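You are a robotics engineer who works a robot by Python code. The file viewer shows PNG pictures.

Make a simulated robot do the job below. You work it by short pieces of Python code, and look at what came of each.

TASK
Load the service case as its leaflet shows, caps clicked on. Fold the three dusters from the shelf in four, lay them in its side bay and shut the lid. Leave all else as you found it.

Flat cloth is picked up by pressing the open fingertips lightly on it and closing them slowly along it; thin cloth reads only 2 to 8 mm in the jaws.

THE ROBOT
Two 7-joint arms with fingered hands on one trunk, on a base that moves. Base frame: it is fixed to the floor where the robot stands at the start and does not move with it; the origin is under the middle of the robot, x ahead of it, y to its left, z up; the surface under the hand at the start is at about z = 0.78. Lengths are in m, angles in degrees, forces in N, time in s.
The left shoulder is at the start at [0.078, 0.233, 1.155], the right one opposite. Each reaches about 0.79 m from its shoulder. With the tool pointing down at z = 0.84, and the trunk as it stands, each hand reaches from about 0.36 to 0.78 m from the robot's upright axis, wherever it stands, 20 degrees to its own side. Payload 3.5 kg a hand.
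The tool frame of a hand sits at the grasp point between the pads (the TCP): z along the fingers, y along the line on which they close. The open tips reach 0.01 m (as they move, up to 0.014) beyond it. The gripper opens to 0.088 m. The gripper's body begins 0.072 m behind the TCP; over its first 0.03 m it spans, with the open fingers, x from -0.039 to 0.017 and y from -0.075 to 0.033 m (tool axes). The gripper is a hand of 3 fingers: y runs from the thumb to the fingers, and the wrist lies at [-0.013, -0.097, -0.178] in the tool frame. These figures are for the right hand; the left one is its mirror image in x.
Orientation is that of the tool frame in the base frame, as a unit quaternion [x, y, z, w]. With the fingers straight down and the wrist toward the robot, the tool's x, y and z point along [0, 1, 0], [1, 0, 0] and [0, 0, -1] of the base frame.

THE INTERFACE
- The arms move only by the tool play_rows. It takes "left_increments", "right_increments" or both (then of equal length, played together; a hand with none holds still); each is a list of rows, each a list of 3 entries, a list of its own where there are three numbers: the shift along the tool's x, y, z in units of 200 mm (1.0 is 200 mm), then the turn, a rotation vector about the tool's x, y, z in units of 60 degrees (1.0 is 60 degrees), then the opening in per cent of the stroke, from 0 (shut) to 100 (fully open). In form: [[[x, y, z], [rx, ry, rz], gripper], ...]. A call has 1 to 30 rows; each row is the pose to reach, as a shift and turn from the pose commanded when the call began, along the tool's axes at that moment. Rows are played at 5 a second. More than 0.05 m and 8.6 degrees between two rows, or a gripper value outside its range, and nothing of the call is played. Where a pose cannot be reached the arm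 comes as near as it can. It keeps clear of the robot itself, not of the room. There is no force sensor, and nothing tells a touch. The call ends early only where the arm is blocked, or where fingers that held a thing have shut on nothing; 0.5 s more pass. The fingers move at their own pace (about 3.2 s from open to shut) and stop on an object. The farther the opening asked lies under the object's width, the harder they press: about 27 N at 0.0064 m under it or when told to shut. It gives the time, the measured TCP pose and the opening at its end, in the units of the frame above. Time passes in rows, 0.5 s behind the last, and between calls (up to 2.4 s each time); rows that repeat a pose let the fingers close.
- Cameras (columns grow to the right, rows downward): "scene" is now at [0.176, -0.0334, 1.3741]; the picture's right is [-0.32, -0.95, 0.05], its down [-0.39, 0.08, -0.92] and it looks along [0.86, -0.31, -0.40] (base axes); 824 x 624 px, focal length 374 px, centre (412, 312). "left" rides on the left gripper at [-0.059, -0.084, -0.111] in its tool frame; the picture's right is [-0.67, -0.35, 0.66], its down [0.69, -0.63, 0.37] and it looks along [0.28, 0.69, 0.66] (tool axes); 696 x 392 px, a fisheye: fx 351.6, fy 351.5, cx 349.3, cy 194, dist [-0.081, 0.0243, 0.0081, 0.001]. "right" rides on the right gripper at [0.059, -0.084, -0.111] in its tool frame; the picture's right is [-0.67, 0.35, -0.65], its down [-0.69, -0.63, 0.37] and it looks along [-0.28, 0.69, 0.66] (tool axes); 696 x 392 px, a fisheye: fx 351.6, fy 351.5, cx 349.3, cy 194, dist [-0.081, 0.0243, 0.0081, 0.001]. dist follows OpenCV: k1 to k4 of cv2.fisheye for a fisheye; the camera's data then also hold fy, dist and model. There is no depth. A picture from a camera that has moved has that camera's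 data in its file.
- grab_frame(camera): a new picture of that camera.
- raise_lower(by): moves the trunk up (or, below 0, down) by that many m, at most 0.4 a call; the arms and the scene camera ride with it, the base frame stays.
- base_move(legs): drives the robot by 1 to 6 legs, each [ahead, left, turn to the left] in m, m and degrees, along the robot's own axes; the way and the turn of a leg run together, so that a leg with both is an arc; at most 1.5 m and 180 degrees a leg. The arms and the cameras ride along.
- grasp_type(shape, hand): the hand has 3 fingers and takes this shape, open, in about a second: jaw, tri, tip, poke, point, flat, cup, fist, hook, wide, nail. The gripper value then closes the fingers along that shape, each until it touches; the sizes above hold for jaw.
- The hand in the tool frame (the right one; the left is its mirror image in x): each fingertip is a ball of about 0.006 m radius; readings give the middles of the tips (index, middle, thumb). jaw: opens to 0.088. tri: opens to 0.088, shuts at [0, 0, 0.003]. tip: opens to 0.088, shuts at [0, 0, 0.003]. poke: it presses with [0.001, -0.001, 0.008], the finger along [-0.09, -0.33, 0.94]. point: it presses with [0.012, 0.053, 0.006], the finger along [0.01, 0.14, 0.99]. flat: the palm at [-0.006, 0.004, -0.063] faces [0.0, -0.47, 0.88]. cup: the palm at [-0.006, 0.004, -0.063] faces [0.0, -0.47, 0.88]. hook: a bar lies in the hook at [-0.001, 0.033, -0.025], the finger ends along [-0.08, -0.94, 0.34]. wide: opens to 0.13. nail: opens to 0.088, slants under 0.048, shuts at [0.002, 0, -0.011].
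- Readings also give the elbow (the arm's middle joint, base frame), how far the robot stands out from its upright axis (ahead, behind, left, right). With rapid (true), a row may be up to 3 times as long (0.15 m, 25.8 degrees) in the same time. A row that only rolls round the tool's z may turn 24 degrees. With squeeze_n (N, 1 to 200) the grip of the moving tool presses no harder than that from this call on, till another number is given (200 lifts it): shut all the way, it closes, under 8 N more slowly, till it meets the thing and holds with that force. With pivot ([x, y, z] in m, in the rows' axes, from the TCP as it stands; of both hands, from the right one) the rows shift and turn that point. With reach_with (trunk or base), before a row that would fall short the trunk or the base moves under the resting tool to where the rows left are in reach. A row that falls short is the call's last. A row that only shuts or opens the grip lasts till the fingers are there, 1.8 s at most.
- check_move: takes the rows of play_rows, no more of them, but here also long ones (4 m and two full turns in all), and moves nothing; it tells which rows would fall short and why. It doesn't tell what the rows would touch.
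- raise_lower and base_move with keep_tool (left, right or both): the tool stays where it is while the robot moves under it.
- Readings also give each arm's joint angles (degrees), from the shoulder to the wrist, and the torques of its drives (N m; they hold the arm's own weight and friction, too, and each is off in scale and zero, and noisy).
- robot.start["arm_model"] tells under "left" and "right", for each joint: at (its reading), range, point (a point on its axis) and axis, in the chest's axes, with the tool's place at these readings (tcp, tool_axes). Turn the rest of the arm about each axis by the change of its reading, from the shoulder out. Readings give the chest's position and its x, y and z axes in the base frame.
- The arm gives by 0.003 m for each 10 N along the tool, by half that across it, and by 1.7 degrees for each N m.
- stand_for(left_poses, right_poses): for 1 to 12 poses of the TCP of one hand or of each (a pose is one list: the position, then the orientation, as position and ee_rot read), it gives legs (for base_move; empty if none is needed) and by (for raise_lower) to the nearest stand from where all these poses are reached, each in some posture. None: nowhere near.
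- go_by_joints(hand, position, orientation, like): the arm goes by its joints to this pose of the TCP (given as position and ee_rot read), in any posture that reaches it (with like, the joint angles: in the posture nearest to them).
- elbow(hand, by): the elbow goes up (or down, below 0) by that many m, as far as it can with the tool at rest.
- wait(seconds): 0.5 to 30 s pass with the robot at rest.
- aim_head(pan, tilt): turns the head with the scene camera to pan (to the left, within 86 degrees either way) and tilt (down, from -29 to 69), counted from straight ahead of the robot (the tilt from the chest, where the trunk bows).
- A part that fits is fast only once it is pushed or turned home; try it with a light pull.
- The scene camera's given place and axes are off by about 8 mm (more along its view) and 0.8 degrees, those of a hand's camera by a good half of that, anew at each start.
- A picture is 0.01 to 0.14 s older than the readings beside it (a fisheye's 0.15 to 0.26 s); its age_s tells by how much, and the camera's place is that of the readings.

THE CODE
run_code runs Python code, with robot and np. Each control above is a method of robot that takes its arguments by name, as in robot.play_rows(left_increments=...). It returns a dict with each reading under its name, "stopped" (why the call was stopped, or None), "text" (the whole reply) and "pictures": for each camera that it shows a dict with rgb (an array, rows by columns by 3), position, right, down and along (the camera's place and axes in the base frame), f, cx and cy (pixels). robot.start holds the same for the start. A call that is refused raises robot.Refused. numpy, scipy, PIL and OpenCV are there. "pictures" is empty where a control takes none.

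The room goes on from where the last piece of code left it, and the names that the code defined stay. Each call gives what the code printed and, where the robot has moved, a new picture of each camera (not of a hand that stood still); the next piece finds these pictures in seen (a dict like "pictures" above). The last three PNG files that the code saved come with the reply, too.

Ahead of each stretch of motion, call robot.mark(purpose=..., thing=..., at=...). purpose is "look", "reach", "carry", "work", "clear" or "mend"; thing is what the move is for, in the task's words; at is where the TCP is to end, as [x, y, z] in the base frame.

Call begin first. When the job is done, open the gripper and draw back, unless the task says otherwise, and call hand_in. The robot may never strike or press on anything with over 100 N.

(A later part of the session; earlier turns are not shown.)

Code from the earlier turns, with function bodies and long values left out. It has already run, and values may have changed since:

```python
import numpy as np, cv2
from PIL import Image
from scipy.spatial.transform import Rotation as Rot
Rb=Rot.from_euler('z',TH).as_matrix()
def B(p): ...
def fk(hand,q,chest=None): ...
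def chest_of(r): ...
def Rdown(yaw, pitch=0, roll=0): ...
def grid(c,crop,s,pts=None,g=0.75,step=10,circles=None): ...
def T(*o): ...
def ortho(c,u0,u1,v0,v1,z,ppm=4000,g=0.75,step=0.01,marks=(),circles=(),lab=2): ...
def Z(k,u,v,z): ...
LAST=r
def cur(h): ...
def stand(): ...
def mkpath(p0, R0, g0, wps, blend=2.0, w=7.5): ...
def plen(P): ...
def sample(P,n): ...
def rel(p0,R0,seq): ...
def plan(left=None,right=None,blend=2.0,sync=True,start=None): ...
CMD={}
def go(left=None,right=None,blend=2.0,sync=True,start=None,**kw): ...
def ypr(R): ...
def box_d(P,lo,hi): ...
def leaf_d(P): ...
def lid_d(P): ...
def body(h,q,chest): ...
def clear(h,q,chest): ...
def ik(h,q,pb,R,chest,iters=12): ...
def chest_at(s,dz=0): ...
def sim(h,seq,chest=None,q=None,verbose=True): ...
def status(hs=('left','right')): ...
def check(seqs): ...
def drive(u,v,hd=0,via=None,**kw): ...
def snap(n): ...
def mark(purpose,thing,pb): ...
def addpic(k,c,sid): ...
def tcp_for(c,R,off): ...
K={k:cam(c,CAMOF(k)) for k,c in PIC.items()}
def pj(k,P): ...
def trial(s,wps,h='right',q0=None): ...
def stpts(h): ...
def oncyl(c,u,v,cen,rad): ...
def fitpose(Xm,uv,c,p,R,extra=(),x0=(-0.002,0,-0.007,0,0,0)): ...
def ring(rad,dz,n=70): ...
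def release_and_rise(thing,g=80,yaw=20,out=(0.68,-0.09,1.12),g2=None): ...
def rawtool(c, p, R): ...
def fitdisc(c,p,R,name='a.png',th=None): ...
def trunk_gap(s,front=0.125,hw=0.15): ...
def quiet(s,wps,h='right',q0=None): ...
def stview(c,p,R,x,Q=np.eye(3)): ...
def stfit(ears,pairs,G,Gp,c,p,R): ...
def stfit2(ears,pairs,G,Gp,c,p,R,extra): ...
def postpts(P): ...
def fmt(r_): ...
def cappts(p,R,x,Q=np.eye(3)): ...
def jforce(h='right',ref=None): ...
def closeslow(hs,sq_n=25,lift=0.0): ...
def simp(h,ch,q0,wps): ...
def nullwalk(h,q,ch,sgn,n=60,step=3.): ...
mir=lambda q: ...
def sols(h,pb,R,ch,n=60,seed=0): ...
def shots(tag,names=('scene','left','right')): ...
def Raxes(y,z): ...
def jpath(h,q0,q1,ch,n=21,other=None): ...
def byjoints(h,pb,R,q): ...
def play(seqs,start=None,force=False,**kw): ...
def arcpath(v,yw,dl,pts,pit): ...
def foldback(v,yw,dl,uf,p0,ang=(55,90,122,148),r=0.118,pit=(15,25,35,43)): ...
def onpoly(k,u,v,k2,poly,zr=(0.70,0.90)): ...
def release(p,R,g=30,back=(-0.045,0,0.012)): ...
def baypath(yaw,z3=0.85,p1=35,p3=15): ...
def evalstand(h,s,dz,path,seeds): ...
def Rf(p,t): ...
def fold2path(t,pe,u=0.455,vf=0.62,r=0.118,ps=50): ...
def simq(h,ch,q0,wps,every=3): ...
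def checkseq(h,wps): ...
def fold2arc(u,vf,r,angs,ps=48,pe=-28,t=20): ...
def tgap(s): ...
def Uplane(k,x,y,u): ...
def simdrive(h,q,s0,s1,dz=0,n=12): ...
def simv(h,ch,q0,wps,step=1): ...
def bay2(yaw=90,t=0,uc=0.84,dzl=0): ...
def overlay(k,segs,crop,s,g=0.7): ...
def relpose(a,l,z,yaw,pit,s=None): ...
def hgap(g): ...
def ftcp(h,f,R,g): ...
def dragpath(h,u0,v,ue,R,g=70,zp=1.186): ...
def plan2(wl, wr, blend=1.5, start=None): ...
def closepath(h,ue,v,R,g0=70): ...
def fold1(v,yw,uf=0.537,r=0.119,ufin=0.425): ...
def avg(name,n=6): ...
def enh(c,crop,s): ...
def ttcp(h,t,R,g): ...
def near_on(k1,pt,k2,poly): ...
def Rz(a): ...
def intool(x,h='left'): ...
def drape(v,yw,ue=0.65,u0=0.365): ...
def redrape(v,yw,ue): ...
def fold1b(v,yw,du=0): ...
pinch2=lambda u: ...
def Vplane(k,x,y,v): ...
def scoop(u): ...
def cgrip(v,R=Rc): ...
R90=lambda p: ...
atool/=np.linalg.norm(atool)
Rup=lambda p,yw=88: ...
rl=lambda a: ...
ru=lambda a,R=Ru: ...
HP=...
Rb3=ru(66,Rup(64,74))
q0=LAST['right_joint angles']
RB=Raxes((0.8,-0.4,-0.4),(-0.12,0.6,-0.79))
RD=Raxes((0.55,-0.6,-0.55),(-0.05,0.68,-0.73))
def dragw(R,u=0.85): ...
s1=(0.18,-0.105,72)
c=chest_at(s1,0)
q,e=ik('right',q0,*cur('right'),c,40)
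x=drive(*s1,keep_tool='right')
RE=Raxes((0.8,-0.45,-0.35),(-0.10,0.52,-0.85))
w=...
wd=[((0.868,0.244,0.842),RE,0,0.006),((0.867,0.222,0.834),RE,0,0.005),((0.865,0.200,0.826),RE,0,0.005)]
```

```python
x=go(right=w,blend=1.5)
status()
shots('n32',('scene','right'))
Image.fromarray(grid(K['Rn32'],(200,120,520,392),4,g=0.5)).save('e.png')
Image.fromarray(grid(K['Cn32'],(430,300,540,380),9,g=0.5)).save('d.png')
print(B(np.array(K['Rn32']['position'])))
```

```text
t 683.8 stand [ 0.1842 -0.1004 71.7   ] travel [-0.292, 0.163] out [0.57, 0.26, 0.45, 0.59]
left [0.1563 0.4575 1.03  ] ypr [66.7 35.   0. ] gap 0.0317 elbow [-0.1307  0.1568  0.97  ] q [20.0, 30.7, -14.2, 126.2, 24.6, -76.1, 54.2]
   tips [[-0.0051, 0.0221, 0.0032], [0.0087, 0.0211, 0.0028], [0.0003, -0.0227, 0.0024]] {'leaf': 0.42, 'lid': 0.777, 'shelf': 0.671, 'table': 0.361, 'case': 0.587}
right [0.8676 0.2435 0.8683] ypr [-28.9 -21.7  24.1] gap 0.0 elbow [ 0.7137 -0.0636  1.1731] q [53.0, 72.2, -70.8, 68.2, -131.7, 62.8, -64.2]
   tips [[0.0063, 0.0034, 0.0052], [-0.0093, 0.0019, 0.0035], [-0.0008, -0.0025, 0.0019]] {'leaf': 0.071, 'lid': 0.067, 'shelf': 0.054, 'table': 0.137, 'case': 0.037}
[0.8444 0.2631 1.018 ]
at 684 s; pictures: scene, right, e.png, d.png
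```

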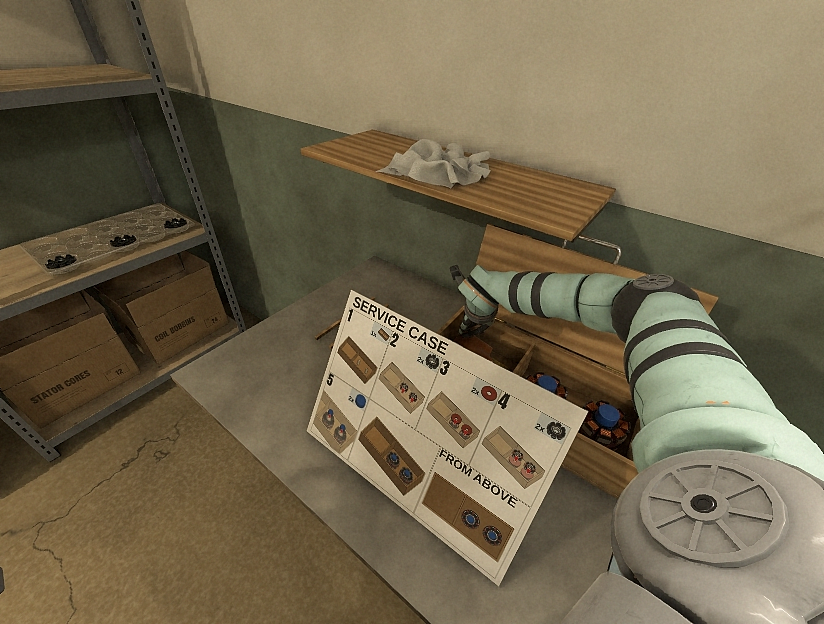

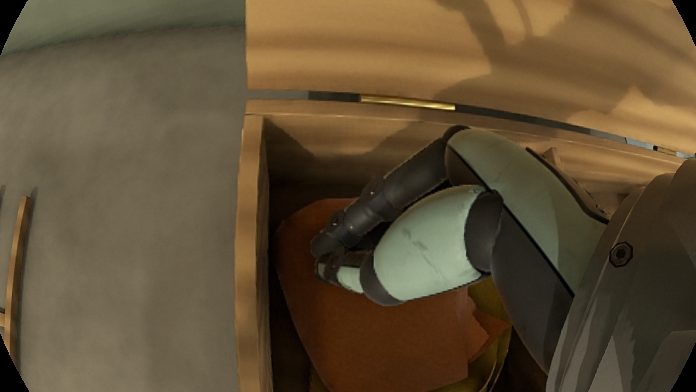

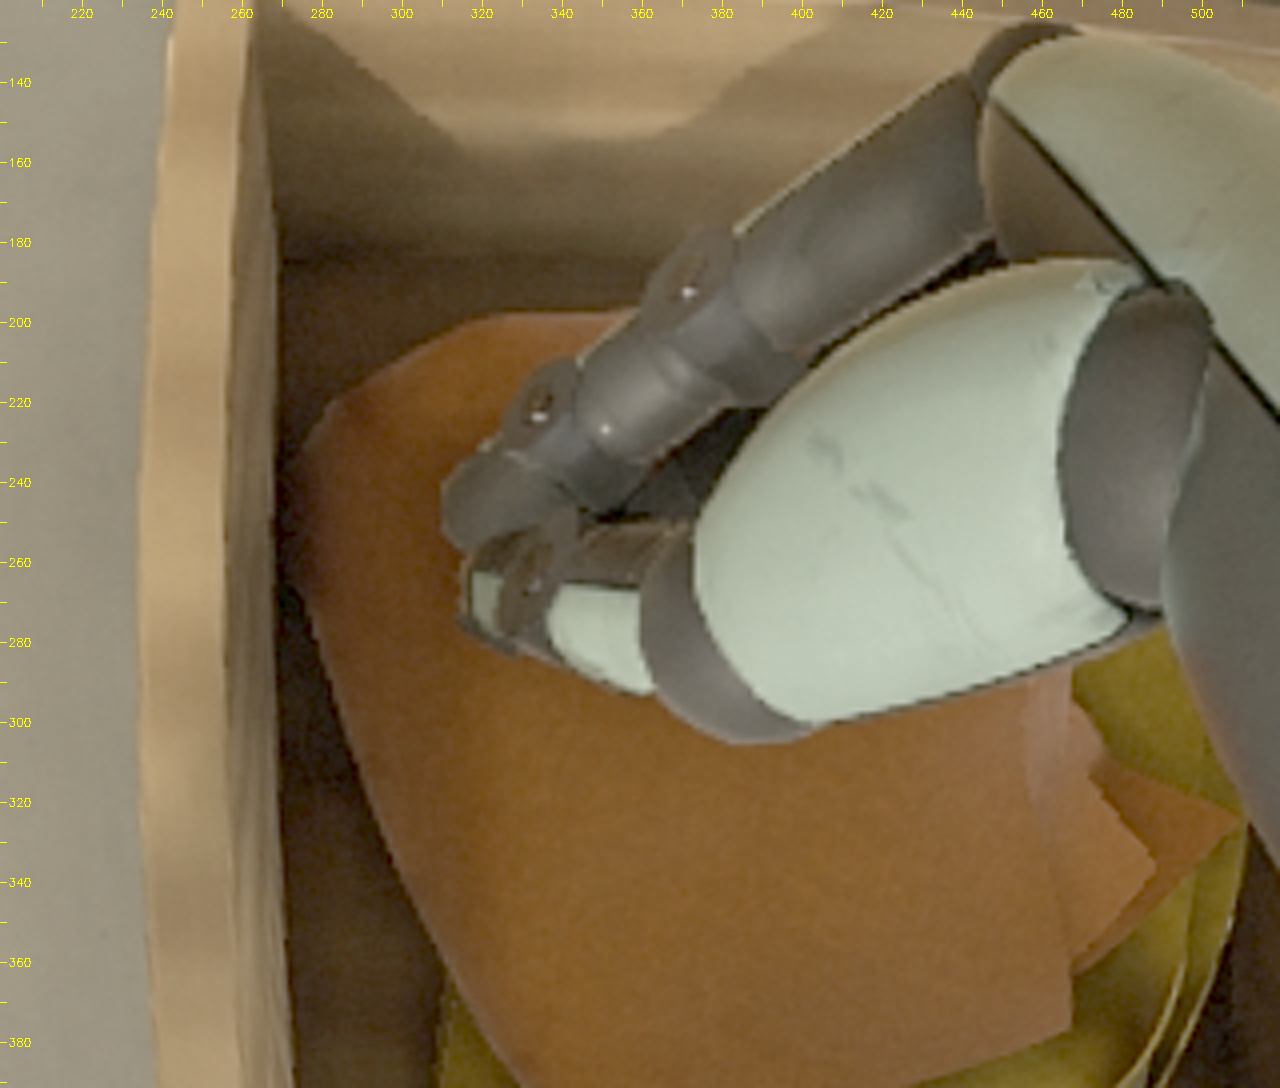

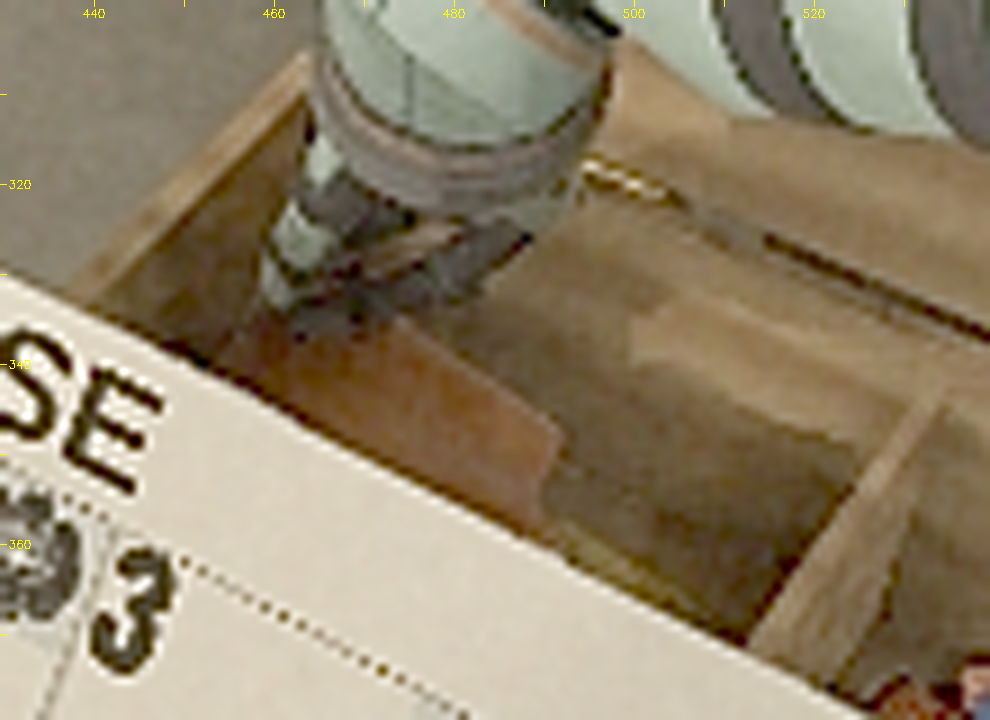

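```python
x=go(right=wd,blend=0.8,start={'right':CMD['right']})
status()
shots('n33',('scene','right'))
Image.fromarray(grid(K['Rn33'],(180,120,560,392),3,g=0.5)).save('e.png')
Image.fromarray(ortho(K['Rn33'],0.74,0.94,0.08,0.29,0.815,ppm=4000,g=0.5)).save('d.png')
```

```text
t 687.0 stand [ 0.1842 -0.1004 71.7   ] travel [-0.292, 0.163] out [0.56, 0.26, 0.45, 0.6]
left [0.1563 0.4575 1.03  ] ypr [66.7 35.   0. ] gap 0.0317 elbow [-0.1308  0.1578  0.97  ] q [20.0, 30.7, -14.2, 126.1, 24.6, -76.0, 54.2]
   tips [[-0.0051, 0.0221, 0.0032], [0.0087, 0.0211, 0.0028], [0.0003, -0.0227, 0.0024]] {'leaf': 0.42, 'lid': 0.777, 'shelf': 0.671, 'table': 0.36, 'case': 0.587}
right [0.865  0.2007 0.8265] ypr [-28.9 -21.7  24.2] gap 0.0 elbow [ 0.7162 -0.0915  1.162 ] q [45.3, 74.4, -70.4, 72.4, -133.8, 55.8, -57.2]
   tips [[0.0041, -0.0031, 0.0026], [-0.0074, 0.0026, 0.0027], [-0.002, 0.0009, 0.0002]] {'leaf': 0.059, 'lid': 0.055, 'shelf': 0.079, 'table': 0.095, 'case': -0.005}
at 688 s; pictures: scene, right, e.png, d.png
```

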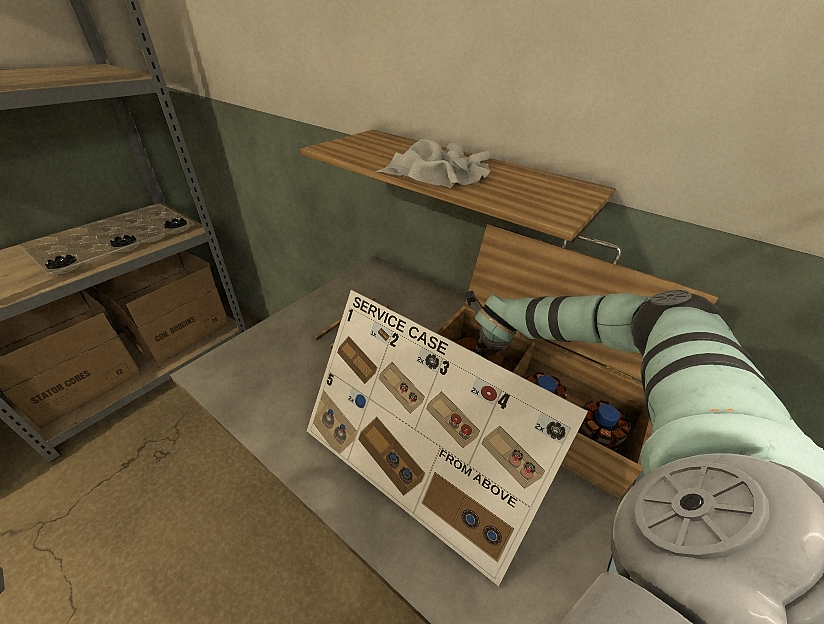

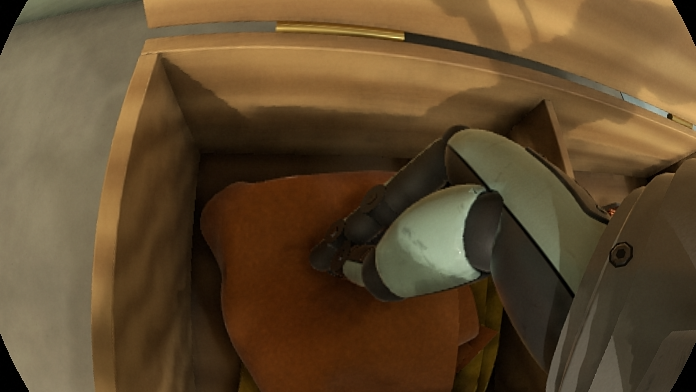

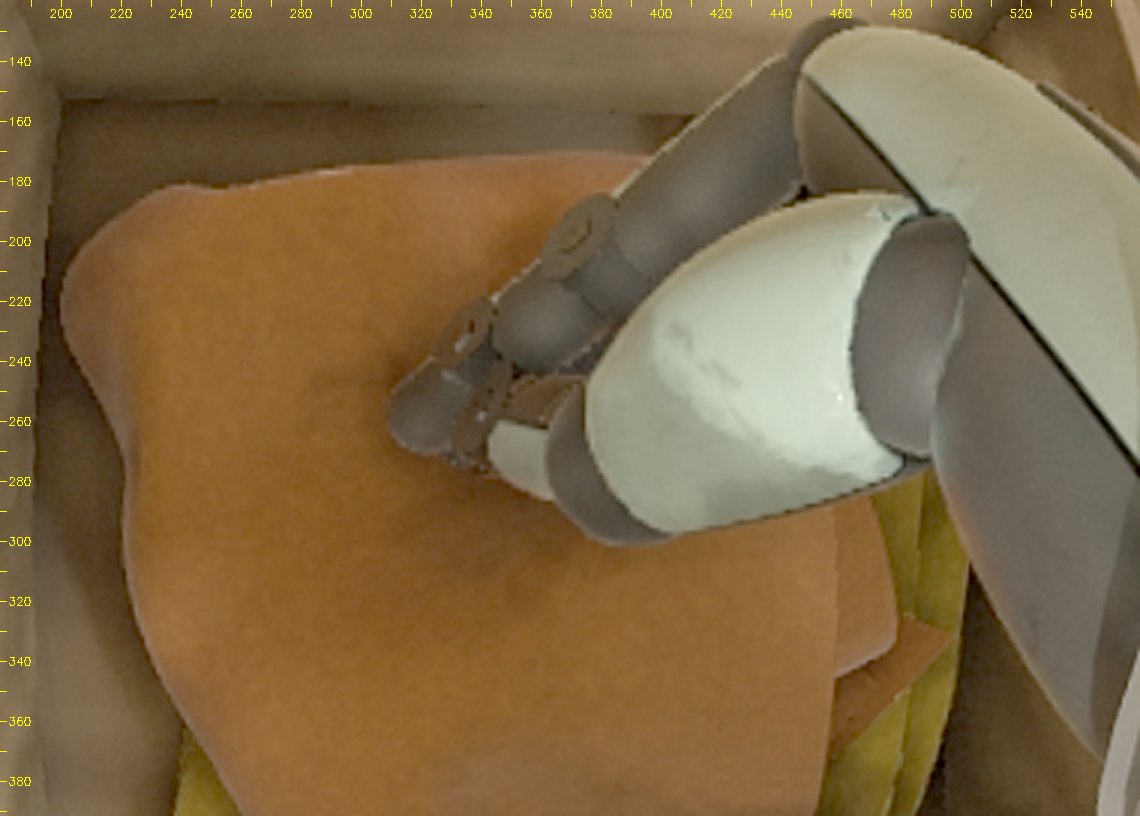

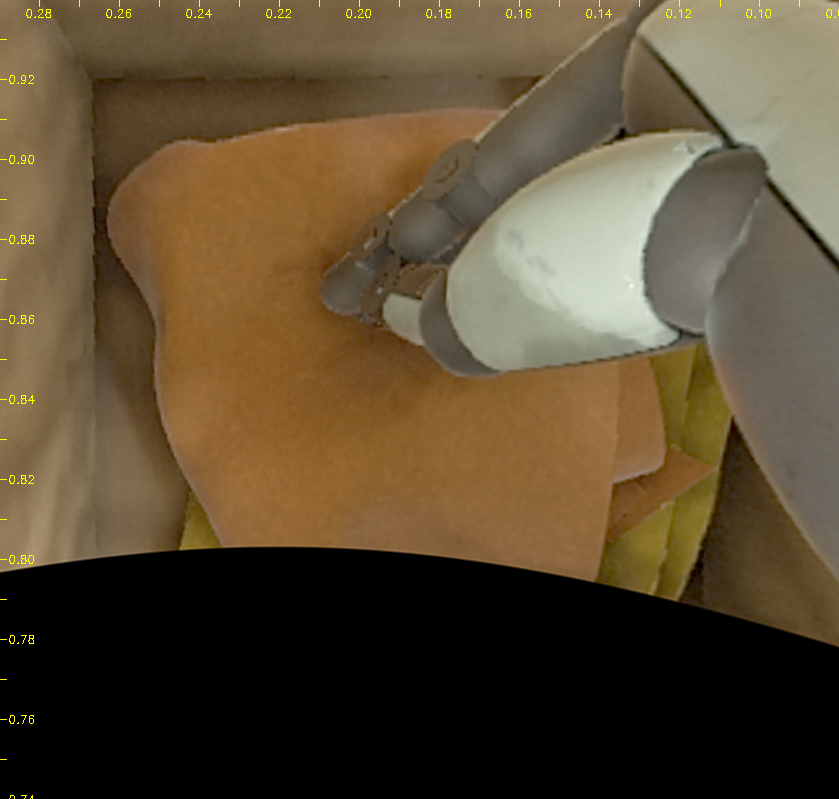

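```python
w=[((0.865,0.198,0.85),RE,10,0.008),((0.852,0.15,0.895),Rot.from_matrix(np.array([RE,Rb3,Rb3])).mean().as_matrix(),40,0.014),((0.838,0.12,0.925),Rb3,50,0.014)]
print(simp('right',chest_of(LAST),LAST['right_joint angles'],w)[1])
mark('clear','folded orange duster',w[-1][0])
x=go(right=w,blend=1.2,start={'right':CMD['right']})
status()
shots('n34',('scene','right'))
Image.fromarray(grid(K['Rn34'],(140,120,480,392),3,g=0.5)).save('e.png')
Image.fromarray(ortho(K['Rn34'],0.74,0.94,0.08,0.29,0.815,ppm=4000,g=0.5)).save('d.png')
Image.fromarray(grid(K['Cn34'],(430,300,540,380),9,g=0.5)).save('f.png')
```

```text
err 0.0001 ext 0.507 dq 4 margin J5 30 leaf 0.060 lid 0.055 shelf 0.048 table 0.097 case -0.003 q [  29  103  -63  100 -116   29  -45] elb [ 0.71 -0.2   1.27]
t 690.8 stand [ 0.1842 -0.1004 71.7   ] travel [-0.292, 0.163] out [0.56, 0.26, 0.45, 0.61]
left [0.1564 0.4576 1.03  ] ypr [66.7 35.   0. ] gap 0.0317 elbow [-0.1308  0.1578  0.971 ] q [20.1, 30.7, -14.2, 126.0, 24.6, -76.0, 54.2]
   tips [[-0.0051, 0.0221, 0.0032], [0.0087, 0.0211, 0.0028], [0.0003, -0.0227, 0.0024]] {'leaf': 0.421, 'lid': 0.777, 'shelf': 0.671, 'table': 0.361, 'case': 0.587}
right [0.8379 0.1198 0.9255] ypr [-20.9 -34.8  37.1] gap 0.0429 elbow [ 0.7131 -0.2002  1.273 ] q [28.9, 104.1, -62.9, 101.3, -116.4, 28.6, -43.7]
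   tips [[0.0052, 0.0278, 0.0028], [-0.0087, 0.0275, 0.0028], [-0.001, -0.0281, 0.002]] {'leaf': 0.087, 'lid': 0.095, 'shelf': 0.053, 'table': 0.181, 'case': 0.081}
at 691 s; pictures: scene, right, e.png, d.png, f.png
```

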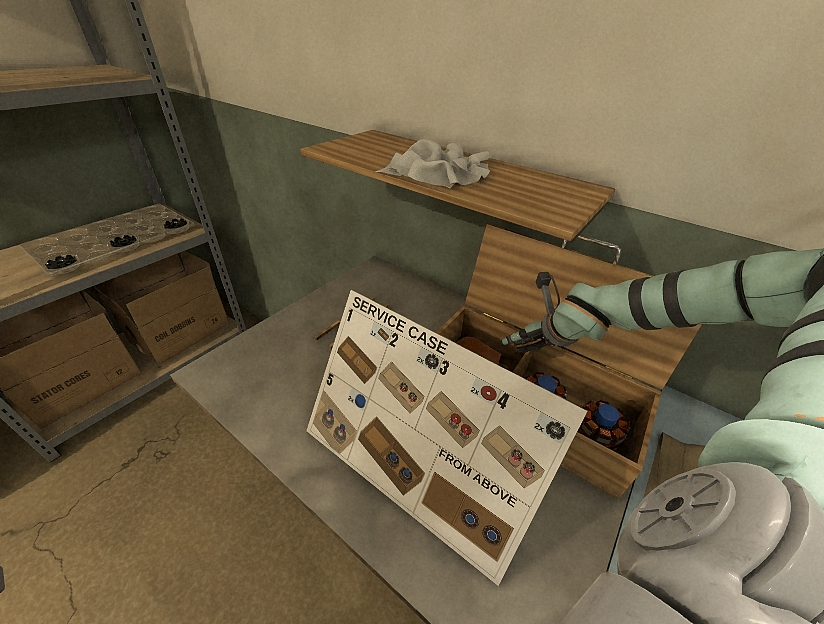

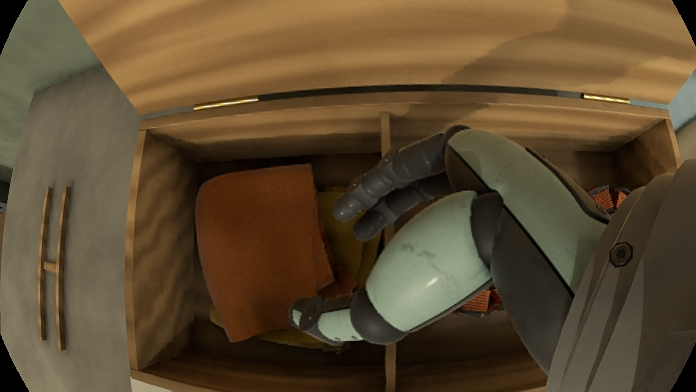

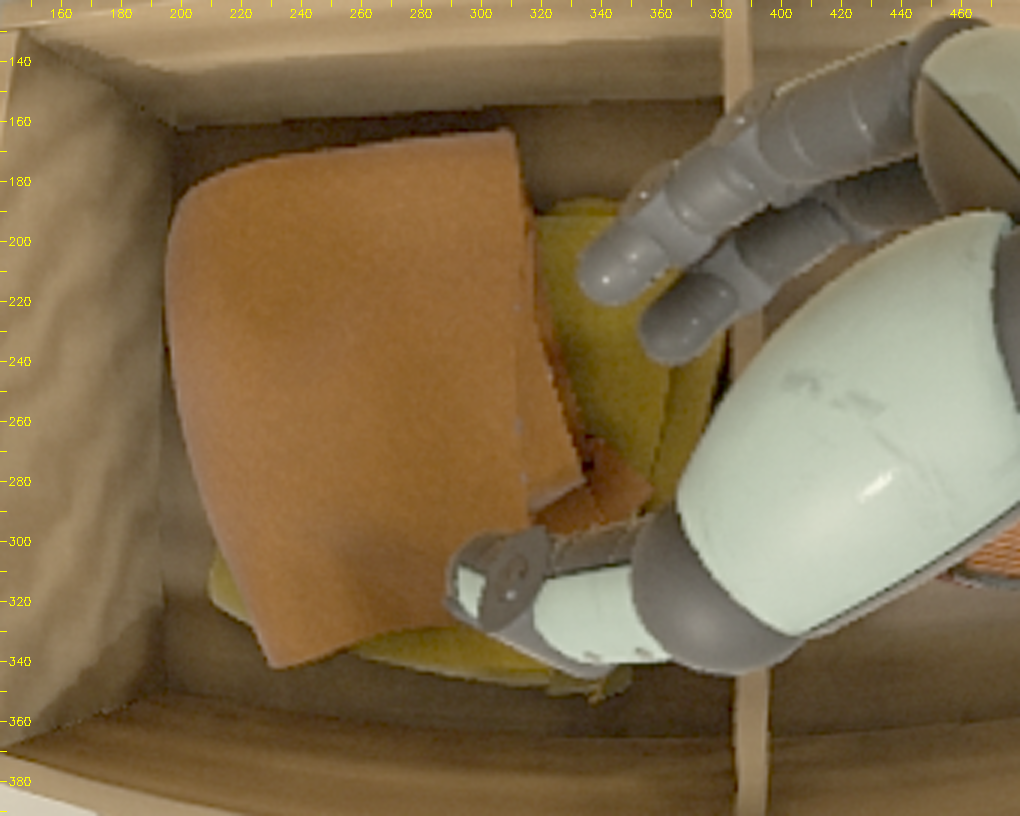

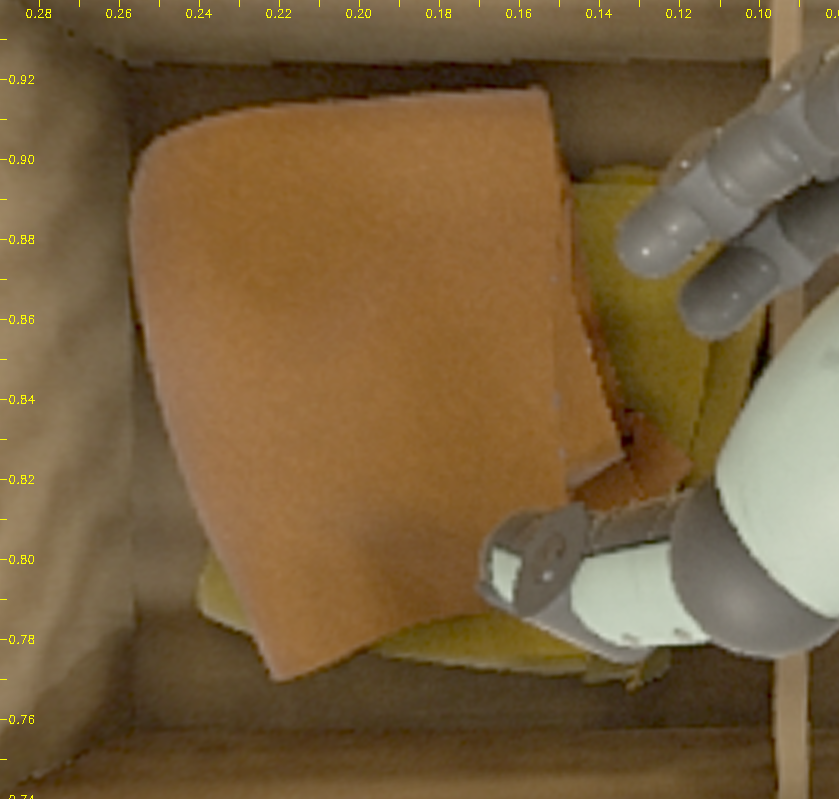

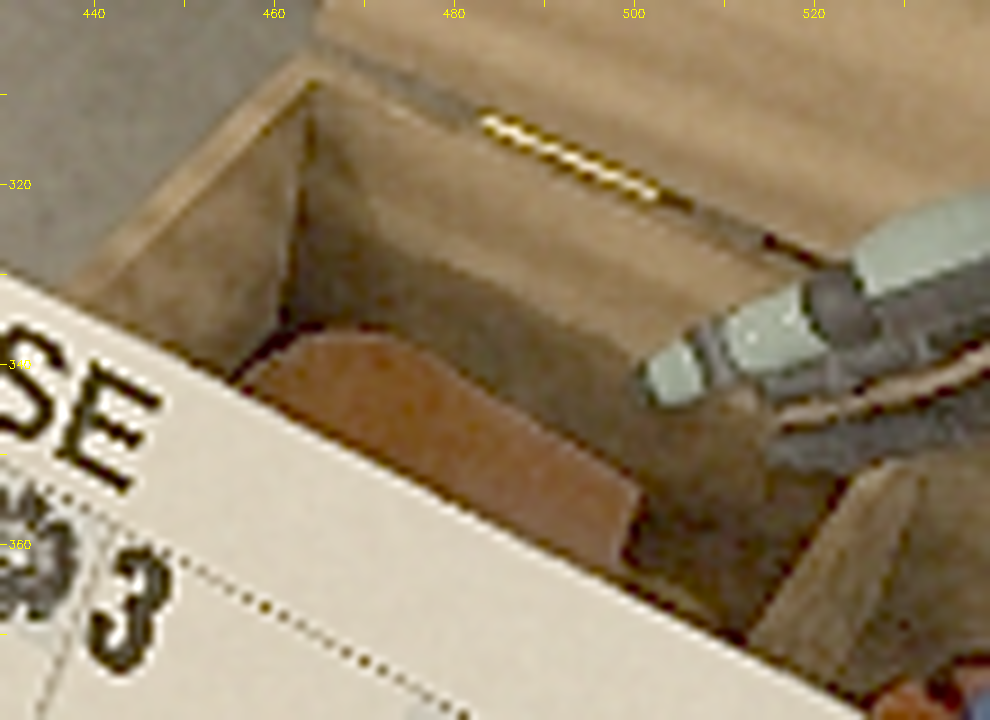

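```python
print('far top',T(('Cn34',468,336),('Rn34',210,182)),'near fold',T(('Cn34',500.5,353.5),('Rn34',310,164)))
print('L2c',T(('Rn34',334,280),('Rn32',488,336)))
ch=chest_of(LAST);q0=LAST['right_joint angles']
back=[((0.835,0.125,0.95),rl(222),50,0.014),((0.83,0.135,0.96),rl(180),50,0.02),((0.818,0.14,0.97),rl(135),50,0.02),((0.815,0.145,0.97),rl(90),50,0.02),((0.822,0.17,0.95),rl(45),50,0.02),((0.83,0.215,0.895),Rdown(94,21),50,0.016)]
q1,t=simp('right',ch,q0,back);print(t);checkseq('right',back)
RP=Rdown(96,20)
pk=[((0.83,0.226,0.826),RP,48,0.008)]
q2,t=simp('right',ch,q1,pk);print(t)
M=Rb.T@RP
print(np.round(np.array(pk[0][0])+np.array([[0,0.027,0.003],[0,-0.028,0.003],[0,0.062,-0.04],[0,-0.075,-0.072],[0.059,-0.084,-0.111]])@M.T,3))
for yw in (90,80,70):
    print(yw,simp('right',ch,q2,[((0.835,0.225,0.92),Rdown(yw,25),0,0.012),((0.84,0.22,0.89),Rdown(yw,30),0,0.012),((0.84,0.18,0.85),Rdown(yw,22),0,0.012)])[1])
```

```text
far top (array([0.9036, 0.2421, 0.8256]), array([0.0039, 0.0039])) near fold (array([0.9194, 0.1588, 0.8069]), array([0.0031, 0.0031]))
L2c (array([0.8224, 0.1346, 0.8164]), array([0.0036, 0.0036]))
err 0.0002 ext 0.512 dq 37 margin J7 41 leaf 0.090 lid 0.051 shelf 0.054 table 0.155 case 0.055 q [ 46  85 -81  71  13  30  59] elb [ 0.73 -0.13  1.2 ]
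every row is in reach
err 0.0002 ext 0.550 dq 2 margin J4 52 leaf 0.056 lid 0.030 shelf 0.069 table 0.087 case -0.013 q [ 44  71 -82  54  10  38  54] elb [ 0.71 -0.09  1.14]
[[0.827 0.252 0.832]
 [0.833 0.201 0.814]
 [0.825 0.27  0.885]
 [0.84  0.131 0.868]
 [0.784 0.104 0.902]]
90 err 0.0002 ext 0.548 dq 4 margin J4 53 leaf 0.058 lid 0.032 shelf 0.066 table 0.090 case -0.010 q [ 33  82 -72  68  22  31  47] elb [ 0.72 -0.15  1.17]
80 err 0.0002 ext 0.547 dq 6 margin J4 53 leaf 0.058 lid 0.032 shelf 0.074 table 0.090 case -0.010 q [ 20  81 -53  76  33  14  45] elb [ 0.72 -0.17  1.16]
70 err 0.0002 ext 0.547 dq 10 margin J4 53 leaf 0.048 lid 0.033 shelf 0.081 table 0.090 case -0.010 q [  6  74 -29  83  31  -5  50] elb [ 0.7  -0.2   1.12]
at 691 s; pictures: scene
```

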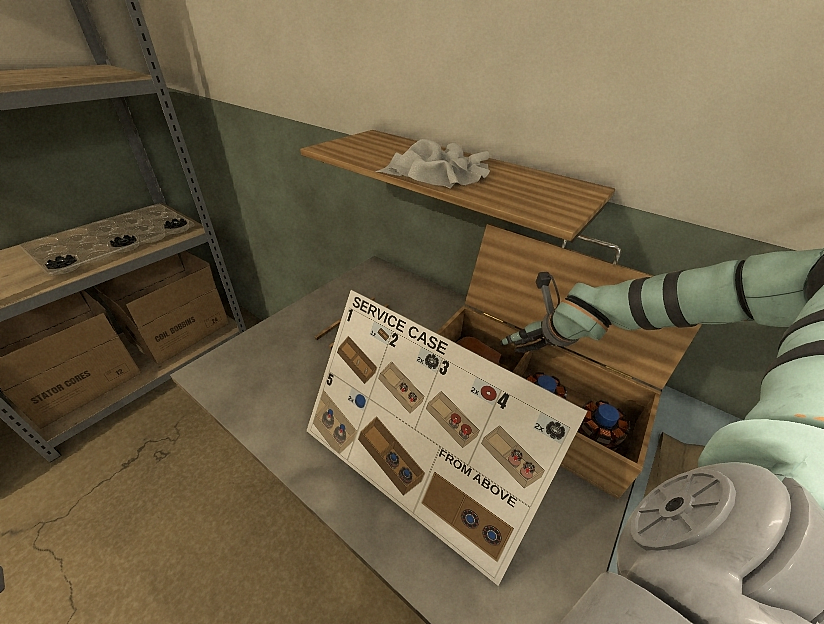

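```python
for yw,p0_,z in [(88,26,0.965),(98,24,0.955),(98,18,0.945),(104,22,0.95)]:
    Rr=Rdown(yw,p0_);f=lambda a:Rr@Rot.from_rotvec(atool*np.radians(-a)).as_matrix()
    b=[((0.83,0.135,z-0.015),f(222),50,0.014),((0.822,0.145,z-0.005),f(180),50,0.02),((0.812,0.15,z),f(135),50,0.02),((0.81,0.155,z),f(90),50,0.02),((0.818,0.175,z-0.015),f(45),50,0.02),((0.83,0.215,0.895),Rdown(95,21),50,0.016)]
    print(yw,p0_,simp('right',ch,q0,b)[1])
    if yw==98 and p0_==24: back=b
checkseq('right',back)
```

```text
88 26 err 0.0002 ext 0.514 dq 33 margin J2 42 leaf 0.090 lid 0.054 shelf 0.054 table 0.155 case 0.055 q [ 47  84 -82  70  13  32  58] elb [ 0.72 -0.13  1.2 ]
98 24 err 0.0001 ext 0.514 dq 35 margin J7 39 leaf 0.092 lid 0.039 shelf 0.053 table 0.155 case 0.055 q [ 46  84 -80  70  11  32  59] elb [ 0.72 -0.13  1.2 ]
98 18 err 0.0001 ext 0.514 dq 30 margin J2 43 leaf 0.092 lid 0.040 shelf 0.045 table 0.155 case 0.055 q [ 44  84 -77  70   9  31  61] elb [ 0.72 -0.13  1.19]
104 22 err 0.0002 ext 0.514 dq 33 margin J7 37 leaf 0.092 lid 0.030 shelf 0.052 table 0.155 case 0.055 q [ 45  84 -79  70  10  32  60] elb [ 0.72 -0.13  1.2 ]
every row is in reach
at 691 s; pictures: scene
```

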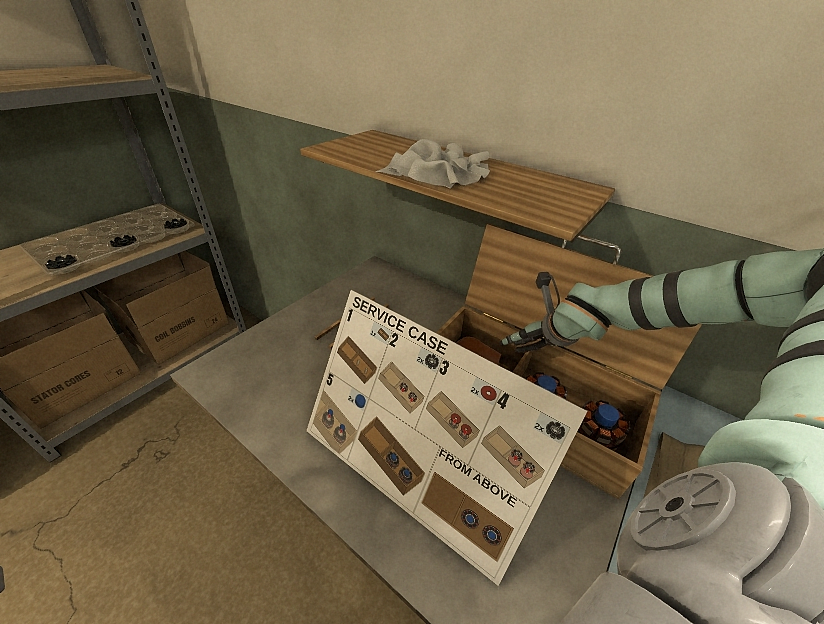

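```python
for pt in [(0.83,0.205,0.915),(0.82,0.18,0.94)]:
    qt,e=ik('right',[45,84,-79,70,10,32,60],pt,Rdown(95,21),ch,30);print(np.round(qt),e)
    P,mn=jpath('right',q0,qt,ch);print(np.round(P[::2],3).tolist(),mn)
q=np.array(q0,float);P_=mkpath(*cur('right'),50,back)
for p,R,g in sample(P_,plen(P_)):
    q,e=ik('right',q,p,R,ch,8);print(np.round(q).astype(int),end=' ')
```

```text
[ 45.  88. -79.  74.  10.  31.  61.] 1.6183398464795973e-05
[[0.837, 0.117, 0.928], [0.842, 0.121, 0.922], [0.847, 0.124, 0.916], [0.851, 0.126, 0.909], [0.852, 0.13, 0.902], [0.85, 0.134, 0.896], [0.846, 0.142, 0.892], [0.84, 0.153, 0.891], [0.834, 0.167, 0.894], [0.83, 0.185, 0.902], [0.83, 0.205, 0.915]] {'leaf': 0.087, 'lid': 0.046, 'shelf': 0.051, 'table': 0.153, 'case': 0.053}
[ 43.  96. -77.  83.  13.  29.  60.] 0.0001386759665917623
[[0.837, 0.117, 0.928], [0.84, 0.12, 0.925], [0.842, 0.121, 0.921], [0.844, 0.122, 0.918], [0.843, 0.123, 0.914], [0.84, 0.126, 0.911], [0.836, 0.131, 0.91], [0.83, 0.139, 0.911], [0.824, 0.15, 0.917], [0.82, 0.164, 0.926], [0.82, 0.18, 0.94]] {'leaf': 0.087, 'lid': 0.056, 'shelf': 0.046, 'table': 0.166, 'case': 0.066}
[  29  103  -63  100 -110   26  -49] [ 29 103 -64  97 -89  21 -66] [  23  102  -59   92  -55   21 -100] [  15   99  -50   87  -35   28 -124] [  12   97  -46   82  -29   35 -132] [  12   96  -46   81  -27   38 -130] [  14   96  -48   81  -27   39 -123] [  15   97  -49   82  -26   40 -116] [  17   97  -51   83  -26   41 -109] [  18   98  -52   83  -25   42 -103] [ 19  98 -53  84 -24  43 -96] [ 20  98 -54  84 -23  43 -90] [ 20  99 -55  85 -21  44 -84] [ 21  99 -56  85 -20  45 -78] [ 22  99 -56  86 -18  45 -72] [ 22  99 -57  86 -17  45 -66] [ 23  99 -58  86 -15  46 -60] [ 23  99 -58  87 -13  46 -54] [ 24  99 -59  87 -11  46 -48] [ 25  99 -59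  87 -10  46 -42] [ 25  99 -60  87  -8  46 -36] [ 26  99 -61  87  -6  46 -30] [ 27  99 -61  86  -4  46 -24] [ 28  98 -62  86  -3  46 -17] [ 29  97 -63  85  -1  45 -11] [ 30  97 -64  84   0  45  -4] [ 31  96 -65  83   2  44   2] [ 32  95 -66  82   3  43   9] [ 34  94 -67  81   4  42  16] [ 35  92 -69  79   6  40  23] [ 37  91 -70  78   7  38  30] [ 39  89 -72  76   8  36  37] [ 41  88 -74  74   9  34  45] [ 43  86 -77  72  10  33  52] [ 45  85 -79  71  11  32  58] [ 45  84 -80  70  11  32  60]
at 691 s; pictures: none, as the robot has not moved
```

```python
mark('mend','folded orange duster',(0.83,0.224,0.865))
x=byjoints('right',(0.82,0.18,0.94),Rdown(95,21),qt);print(x.get('stopped'))
x=go(right=[((0.83,0.224,0.865),RP,48,0.014)])
status()
shots('n35',('scene','right'))
Image.fromarray(grid(K['Rn35'],(140,120,480,392),3,g=0.5)).save('e.png')
Image.fromarray(grid(K['Cn35'],(430,300,540,380),9,g=0.5)).save('f.png')
```

```text
None
t 695.5 stand [ 0.1842 -0.1004 71.7   ] travel [-0.292, 0.163] out [0.56, 0.26, 0.45, 0.64]
left [0.1564 0.4575 1.0301] ypr [66.7 35.   0. ] gap 0.0317 elbow [-0.1308  0.1578  0.97  ] q [20.1, 30.7, -14.2, 126.2, 24.7, -76.1, 54.2]
   tips [[-0.0051, 0.0221, 0.0032], [0.0087, 0.0211, 0.0028], [0.0003, -0.0227, 0.0024]] {'leaf': 0.42, 'lid': 0.777, 'shelf': 0.671, 'table': 0.36, 'case': 0.586}
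right [0.8312 0.224  0.8664] ypr [96.  20.2 -0.6] gap 0.0425 elbow [ 0.7214 -0.1151  1.174 ] q [43.1, 79.5, -77.3, 64.7, 7.1, 32.7, 59.8]
   tips [[0.0055, 0.0276, 0.0028], [-0.0096, 0.0271, 0.0023], [-0.0009, -0.0283, 0.0018]] {'leaf': 0.084, 'lid': 0.045, 'shelf': 0.081, 'table': 0.129, 'case': 0.029}
at 695 s; pictures: scene, right, e.png, f.png
```

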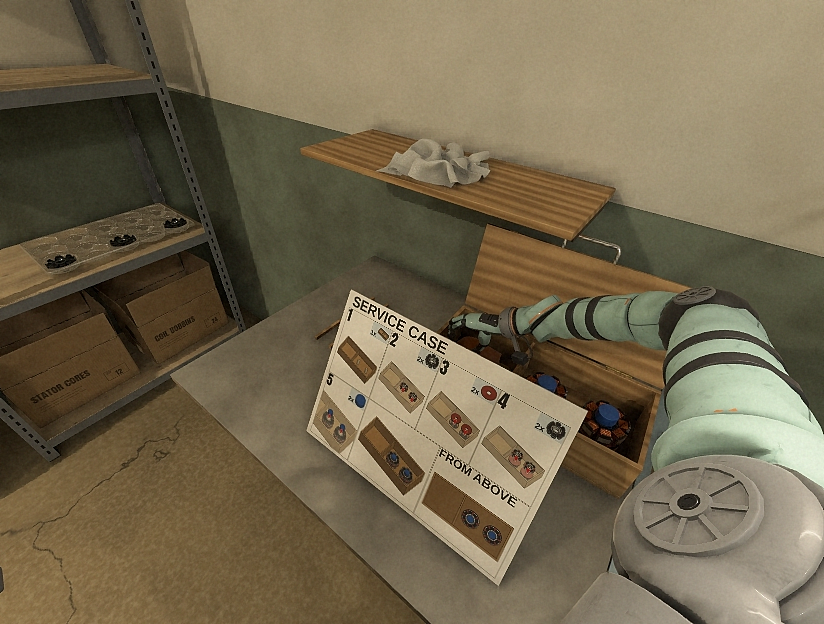

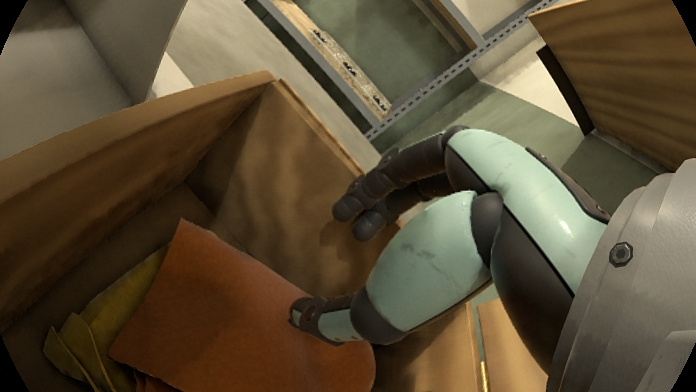

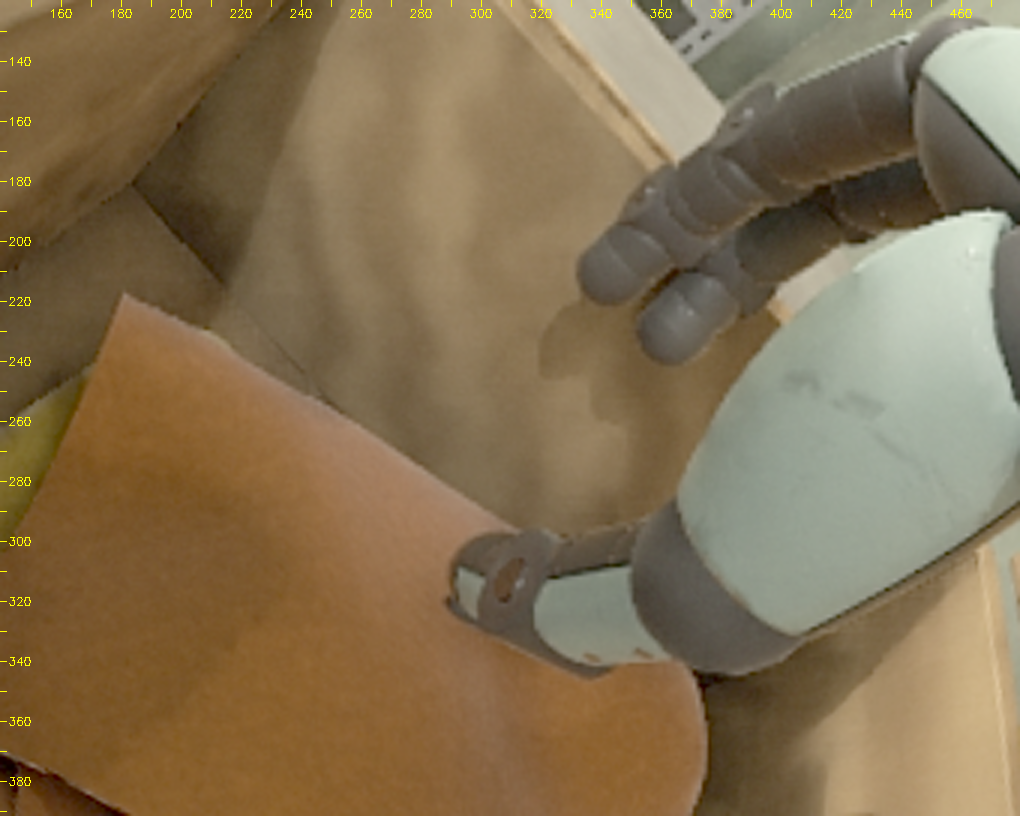

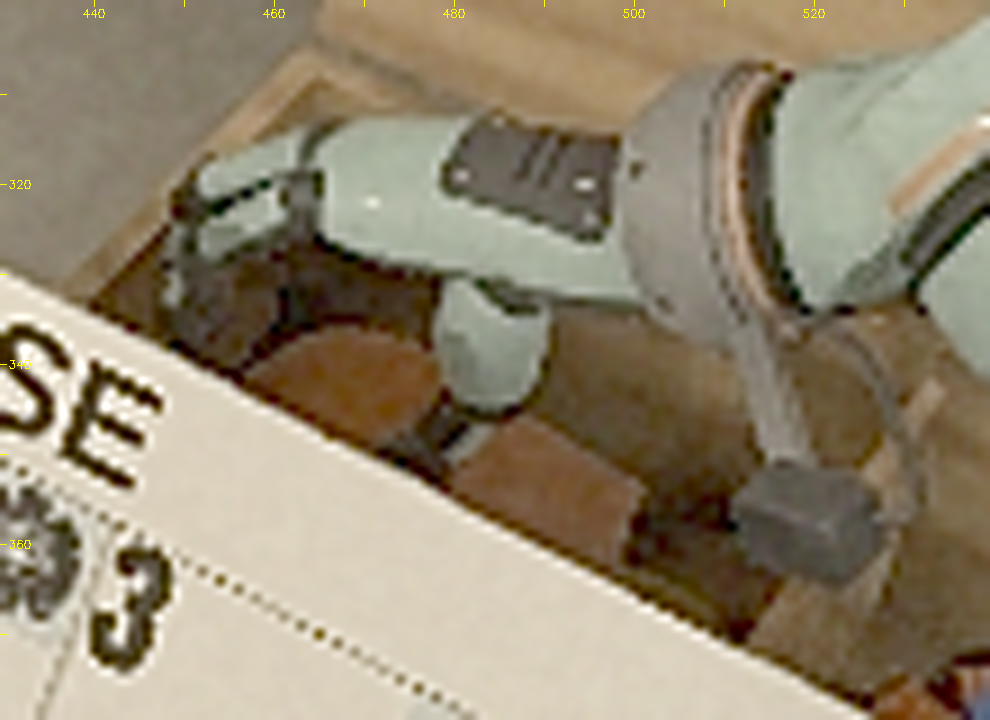

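```python
print('corner',T(('Rn35',181,217),('Rn34',231,342)),'L1',T(('Rn35',108,354),('Rn32',468,375)))
for pt in [(215,233),(250,254),(280,274),(310,295)]:
    print(pt,near_on('Rn35',pt,'Rn34',[(231,342),(212,305),(200,265),(195,220),(200,187)])[:2],np.round(Vplane('Rn35',*pt,0.23),3))
print('wall floor',Z('Rn35',183,180,0.79),Z('Rn35',245,250,0.79),'rim',Z('Rn35',274,82,0.88),Z('Rn35',355,172,0.88))
print('yellow top',T(('Rn35',160,248),('Rn34',258,336)))
```

```text
corner (array([0.7707, 0.2177, 0.8213]), array([0.0008, 0.0008])) L1 (array([0.7894, 0.1456, 0.8049]), array([0.0021, 0.0021]))
(215, 233) (np.float64(0.0001), array([0.7869, 0.2216, 0.8281])) [0.787 0.23  0.82 ]
(250, 254) (np.float64(0.0001), array([0.8078, 0.2351, 0.8231])) [0.807 0.23  0.828]
(280, 274) (np.float64(0.0001), array([0.8287, 0.2444, 0.8202])) [0.824 0.23  0.832]
(310, 295) (np.float64(0.0001), array([0.8513, 0.2495, 0.8201])) [0.842 0.23  0.836]
wall floor [0.7483 0.2725 0.79  ] [0.8103 0.2715 0.79  ] rim [0.749  0.2769 0.88  ] [0.8156 0.2782 0.88  ]
yellow top (array([0.7763, 0.1954, 0.819 ]), array([0.0027, 0.0027]))
at 695 s; pictures: none, as the robot has not moved
```

```python
F=[((0.830,0.251,0.838),46,11,0.008,1),((0.830,0.251,0.823),46,10,0.005,1),((0.830,0.245,0.8165),39,3,0.005,2),((0.831,0.229,0.816),21,1,0.005,3),((0.832,0.214,0.819),0,1,0.005,3.5)]
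w=[(ftcp('right',f,Rdown(98,p),g),Rdown(98,p),g,s,n) for f,g,p,s,n in F]+[(None,None,0,0.01,2)]
for a in w[:-1]: print(np.round(a[0],4),np.round(a[0]+(Rb.T@a[1])@[0,-hgap(a[2])-0.001,0.003],4))
print(simp('right',chest_of(LAST),LAST['right_joint angles'],w)[1])
x=go(right=w,blend=0.6,start={'right':CMD['right']})
status()
shots('n36',('scene','right'))
Image.fromarray(grid(K['Rn36'],(140,120,480,392),3,g=0.5)).save('e.png')
```

```text
[0.8317 0.2246 0.8359] [0.8353 0.1987 0.8278]
[0.8317 0.2246 0.8214] [0.8353 0.1986 0.8137]
[0.8313 0.2217 0.8183] [0.8346 0.1979 0.814 ]
[0.8311 0.2136 0.8187] [0.8334 0.1976 0.8155]
[0.8309 0.2077 0.8219] [0.8318 0.2009 0.8188]
err 0.0002 ext 0.553 dq 4 margin J3 44 leaf 0.067 lid 0.035 shelf 0.059 table 0.091 case -0.009 q [  60   73 -103   56  -11   34   83] elb [ 0.71 -0.06  1.18]
t 699.2 stand [ 0.1842 -0.1004 71.7   ] travel [-0.292, 0.163] out [0.56, 0.26, 0.45, 0.62]
left [0.1564 0.4576 1.03  ] ypr [66.7 35.   0. ] gap 0.0317 elbow [-0.1308  0.1578  0.97  ] q [20.0, 30.7, -14.2, 126.2, 24.7, -76.2, 54.2]
   tips [[-0.0051, 0.0221, 0.0032], [0.0087, 0.0211, 0.0028], [0.0003, -0.0227, 0.0024]] {'leaf': 0.42, 'lid': 0.777, 'shelf': 0.671, 'table': 0.36, 'case': 0.586}
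right [0.8322 0.2081 0.8225] ypr [98.3  1.3 -0.1] gap 0.0044 elbow [ 0.7145 -0.0615  1.184 ] q [59.9, 73.5, -102.6, 57.0, -10.9, 33.9, 82.5]
   tips [[0.0049, 0.0062, 0.003], [-0.0099, 0.0052, 0.0024], [0.001, 0.0003, -0.0011]] {'leaf': 0.082, 'lid': 0.045, 'shelf': 0.057, 'table': 0.1, 'case': -0.0}
at 699 s; pictures: scene, right, e.png
```

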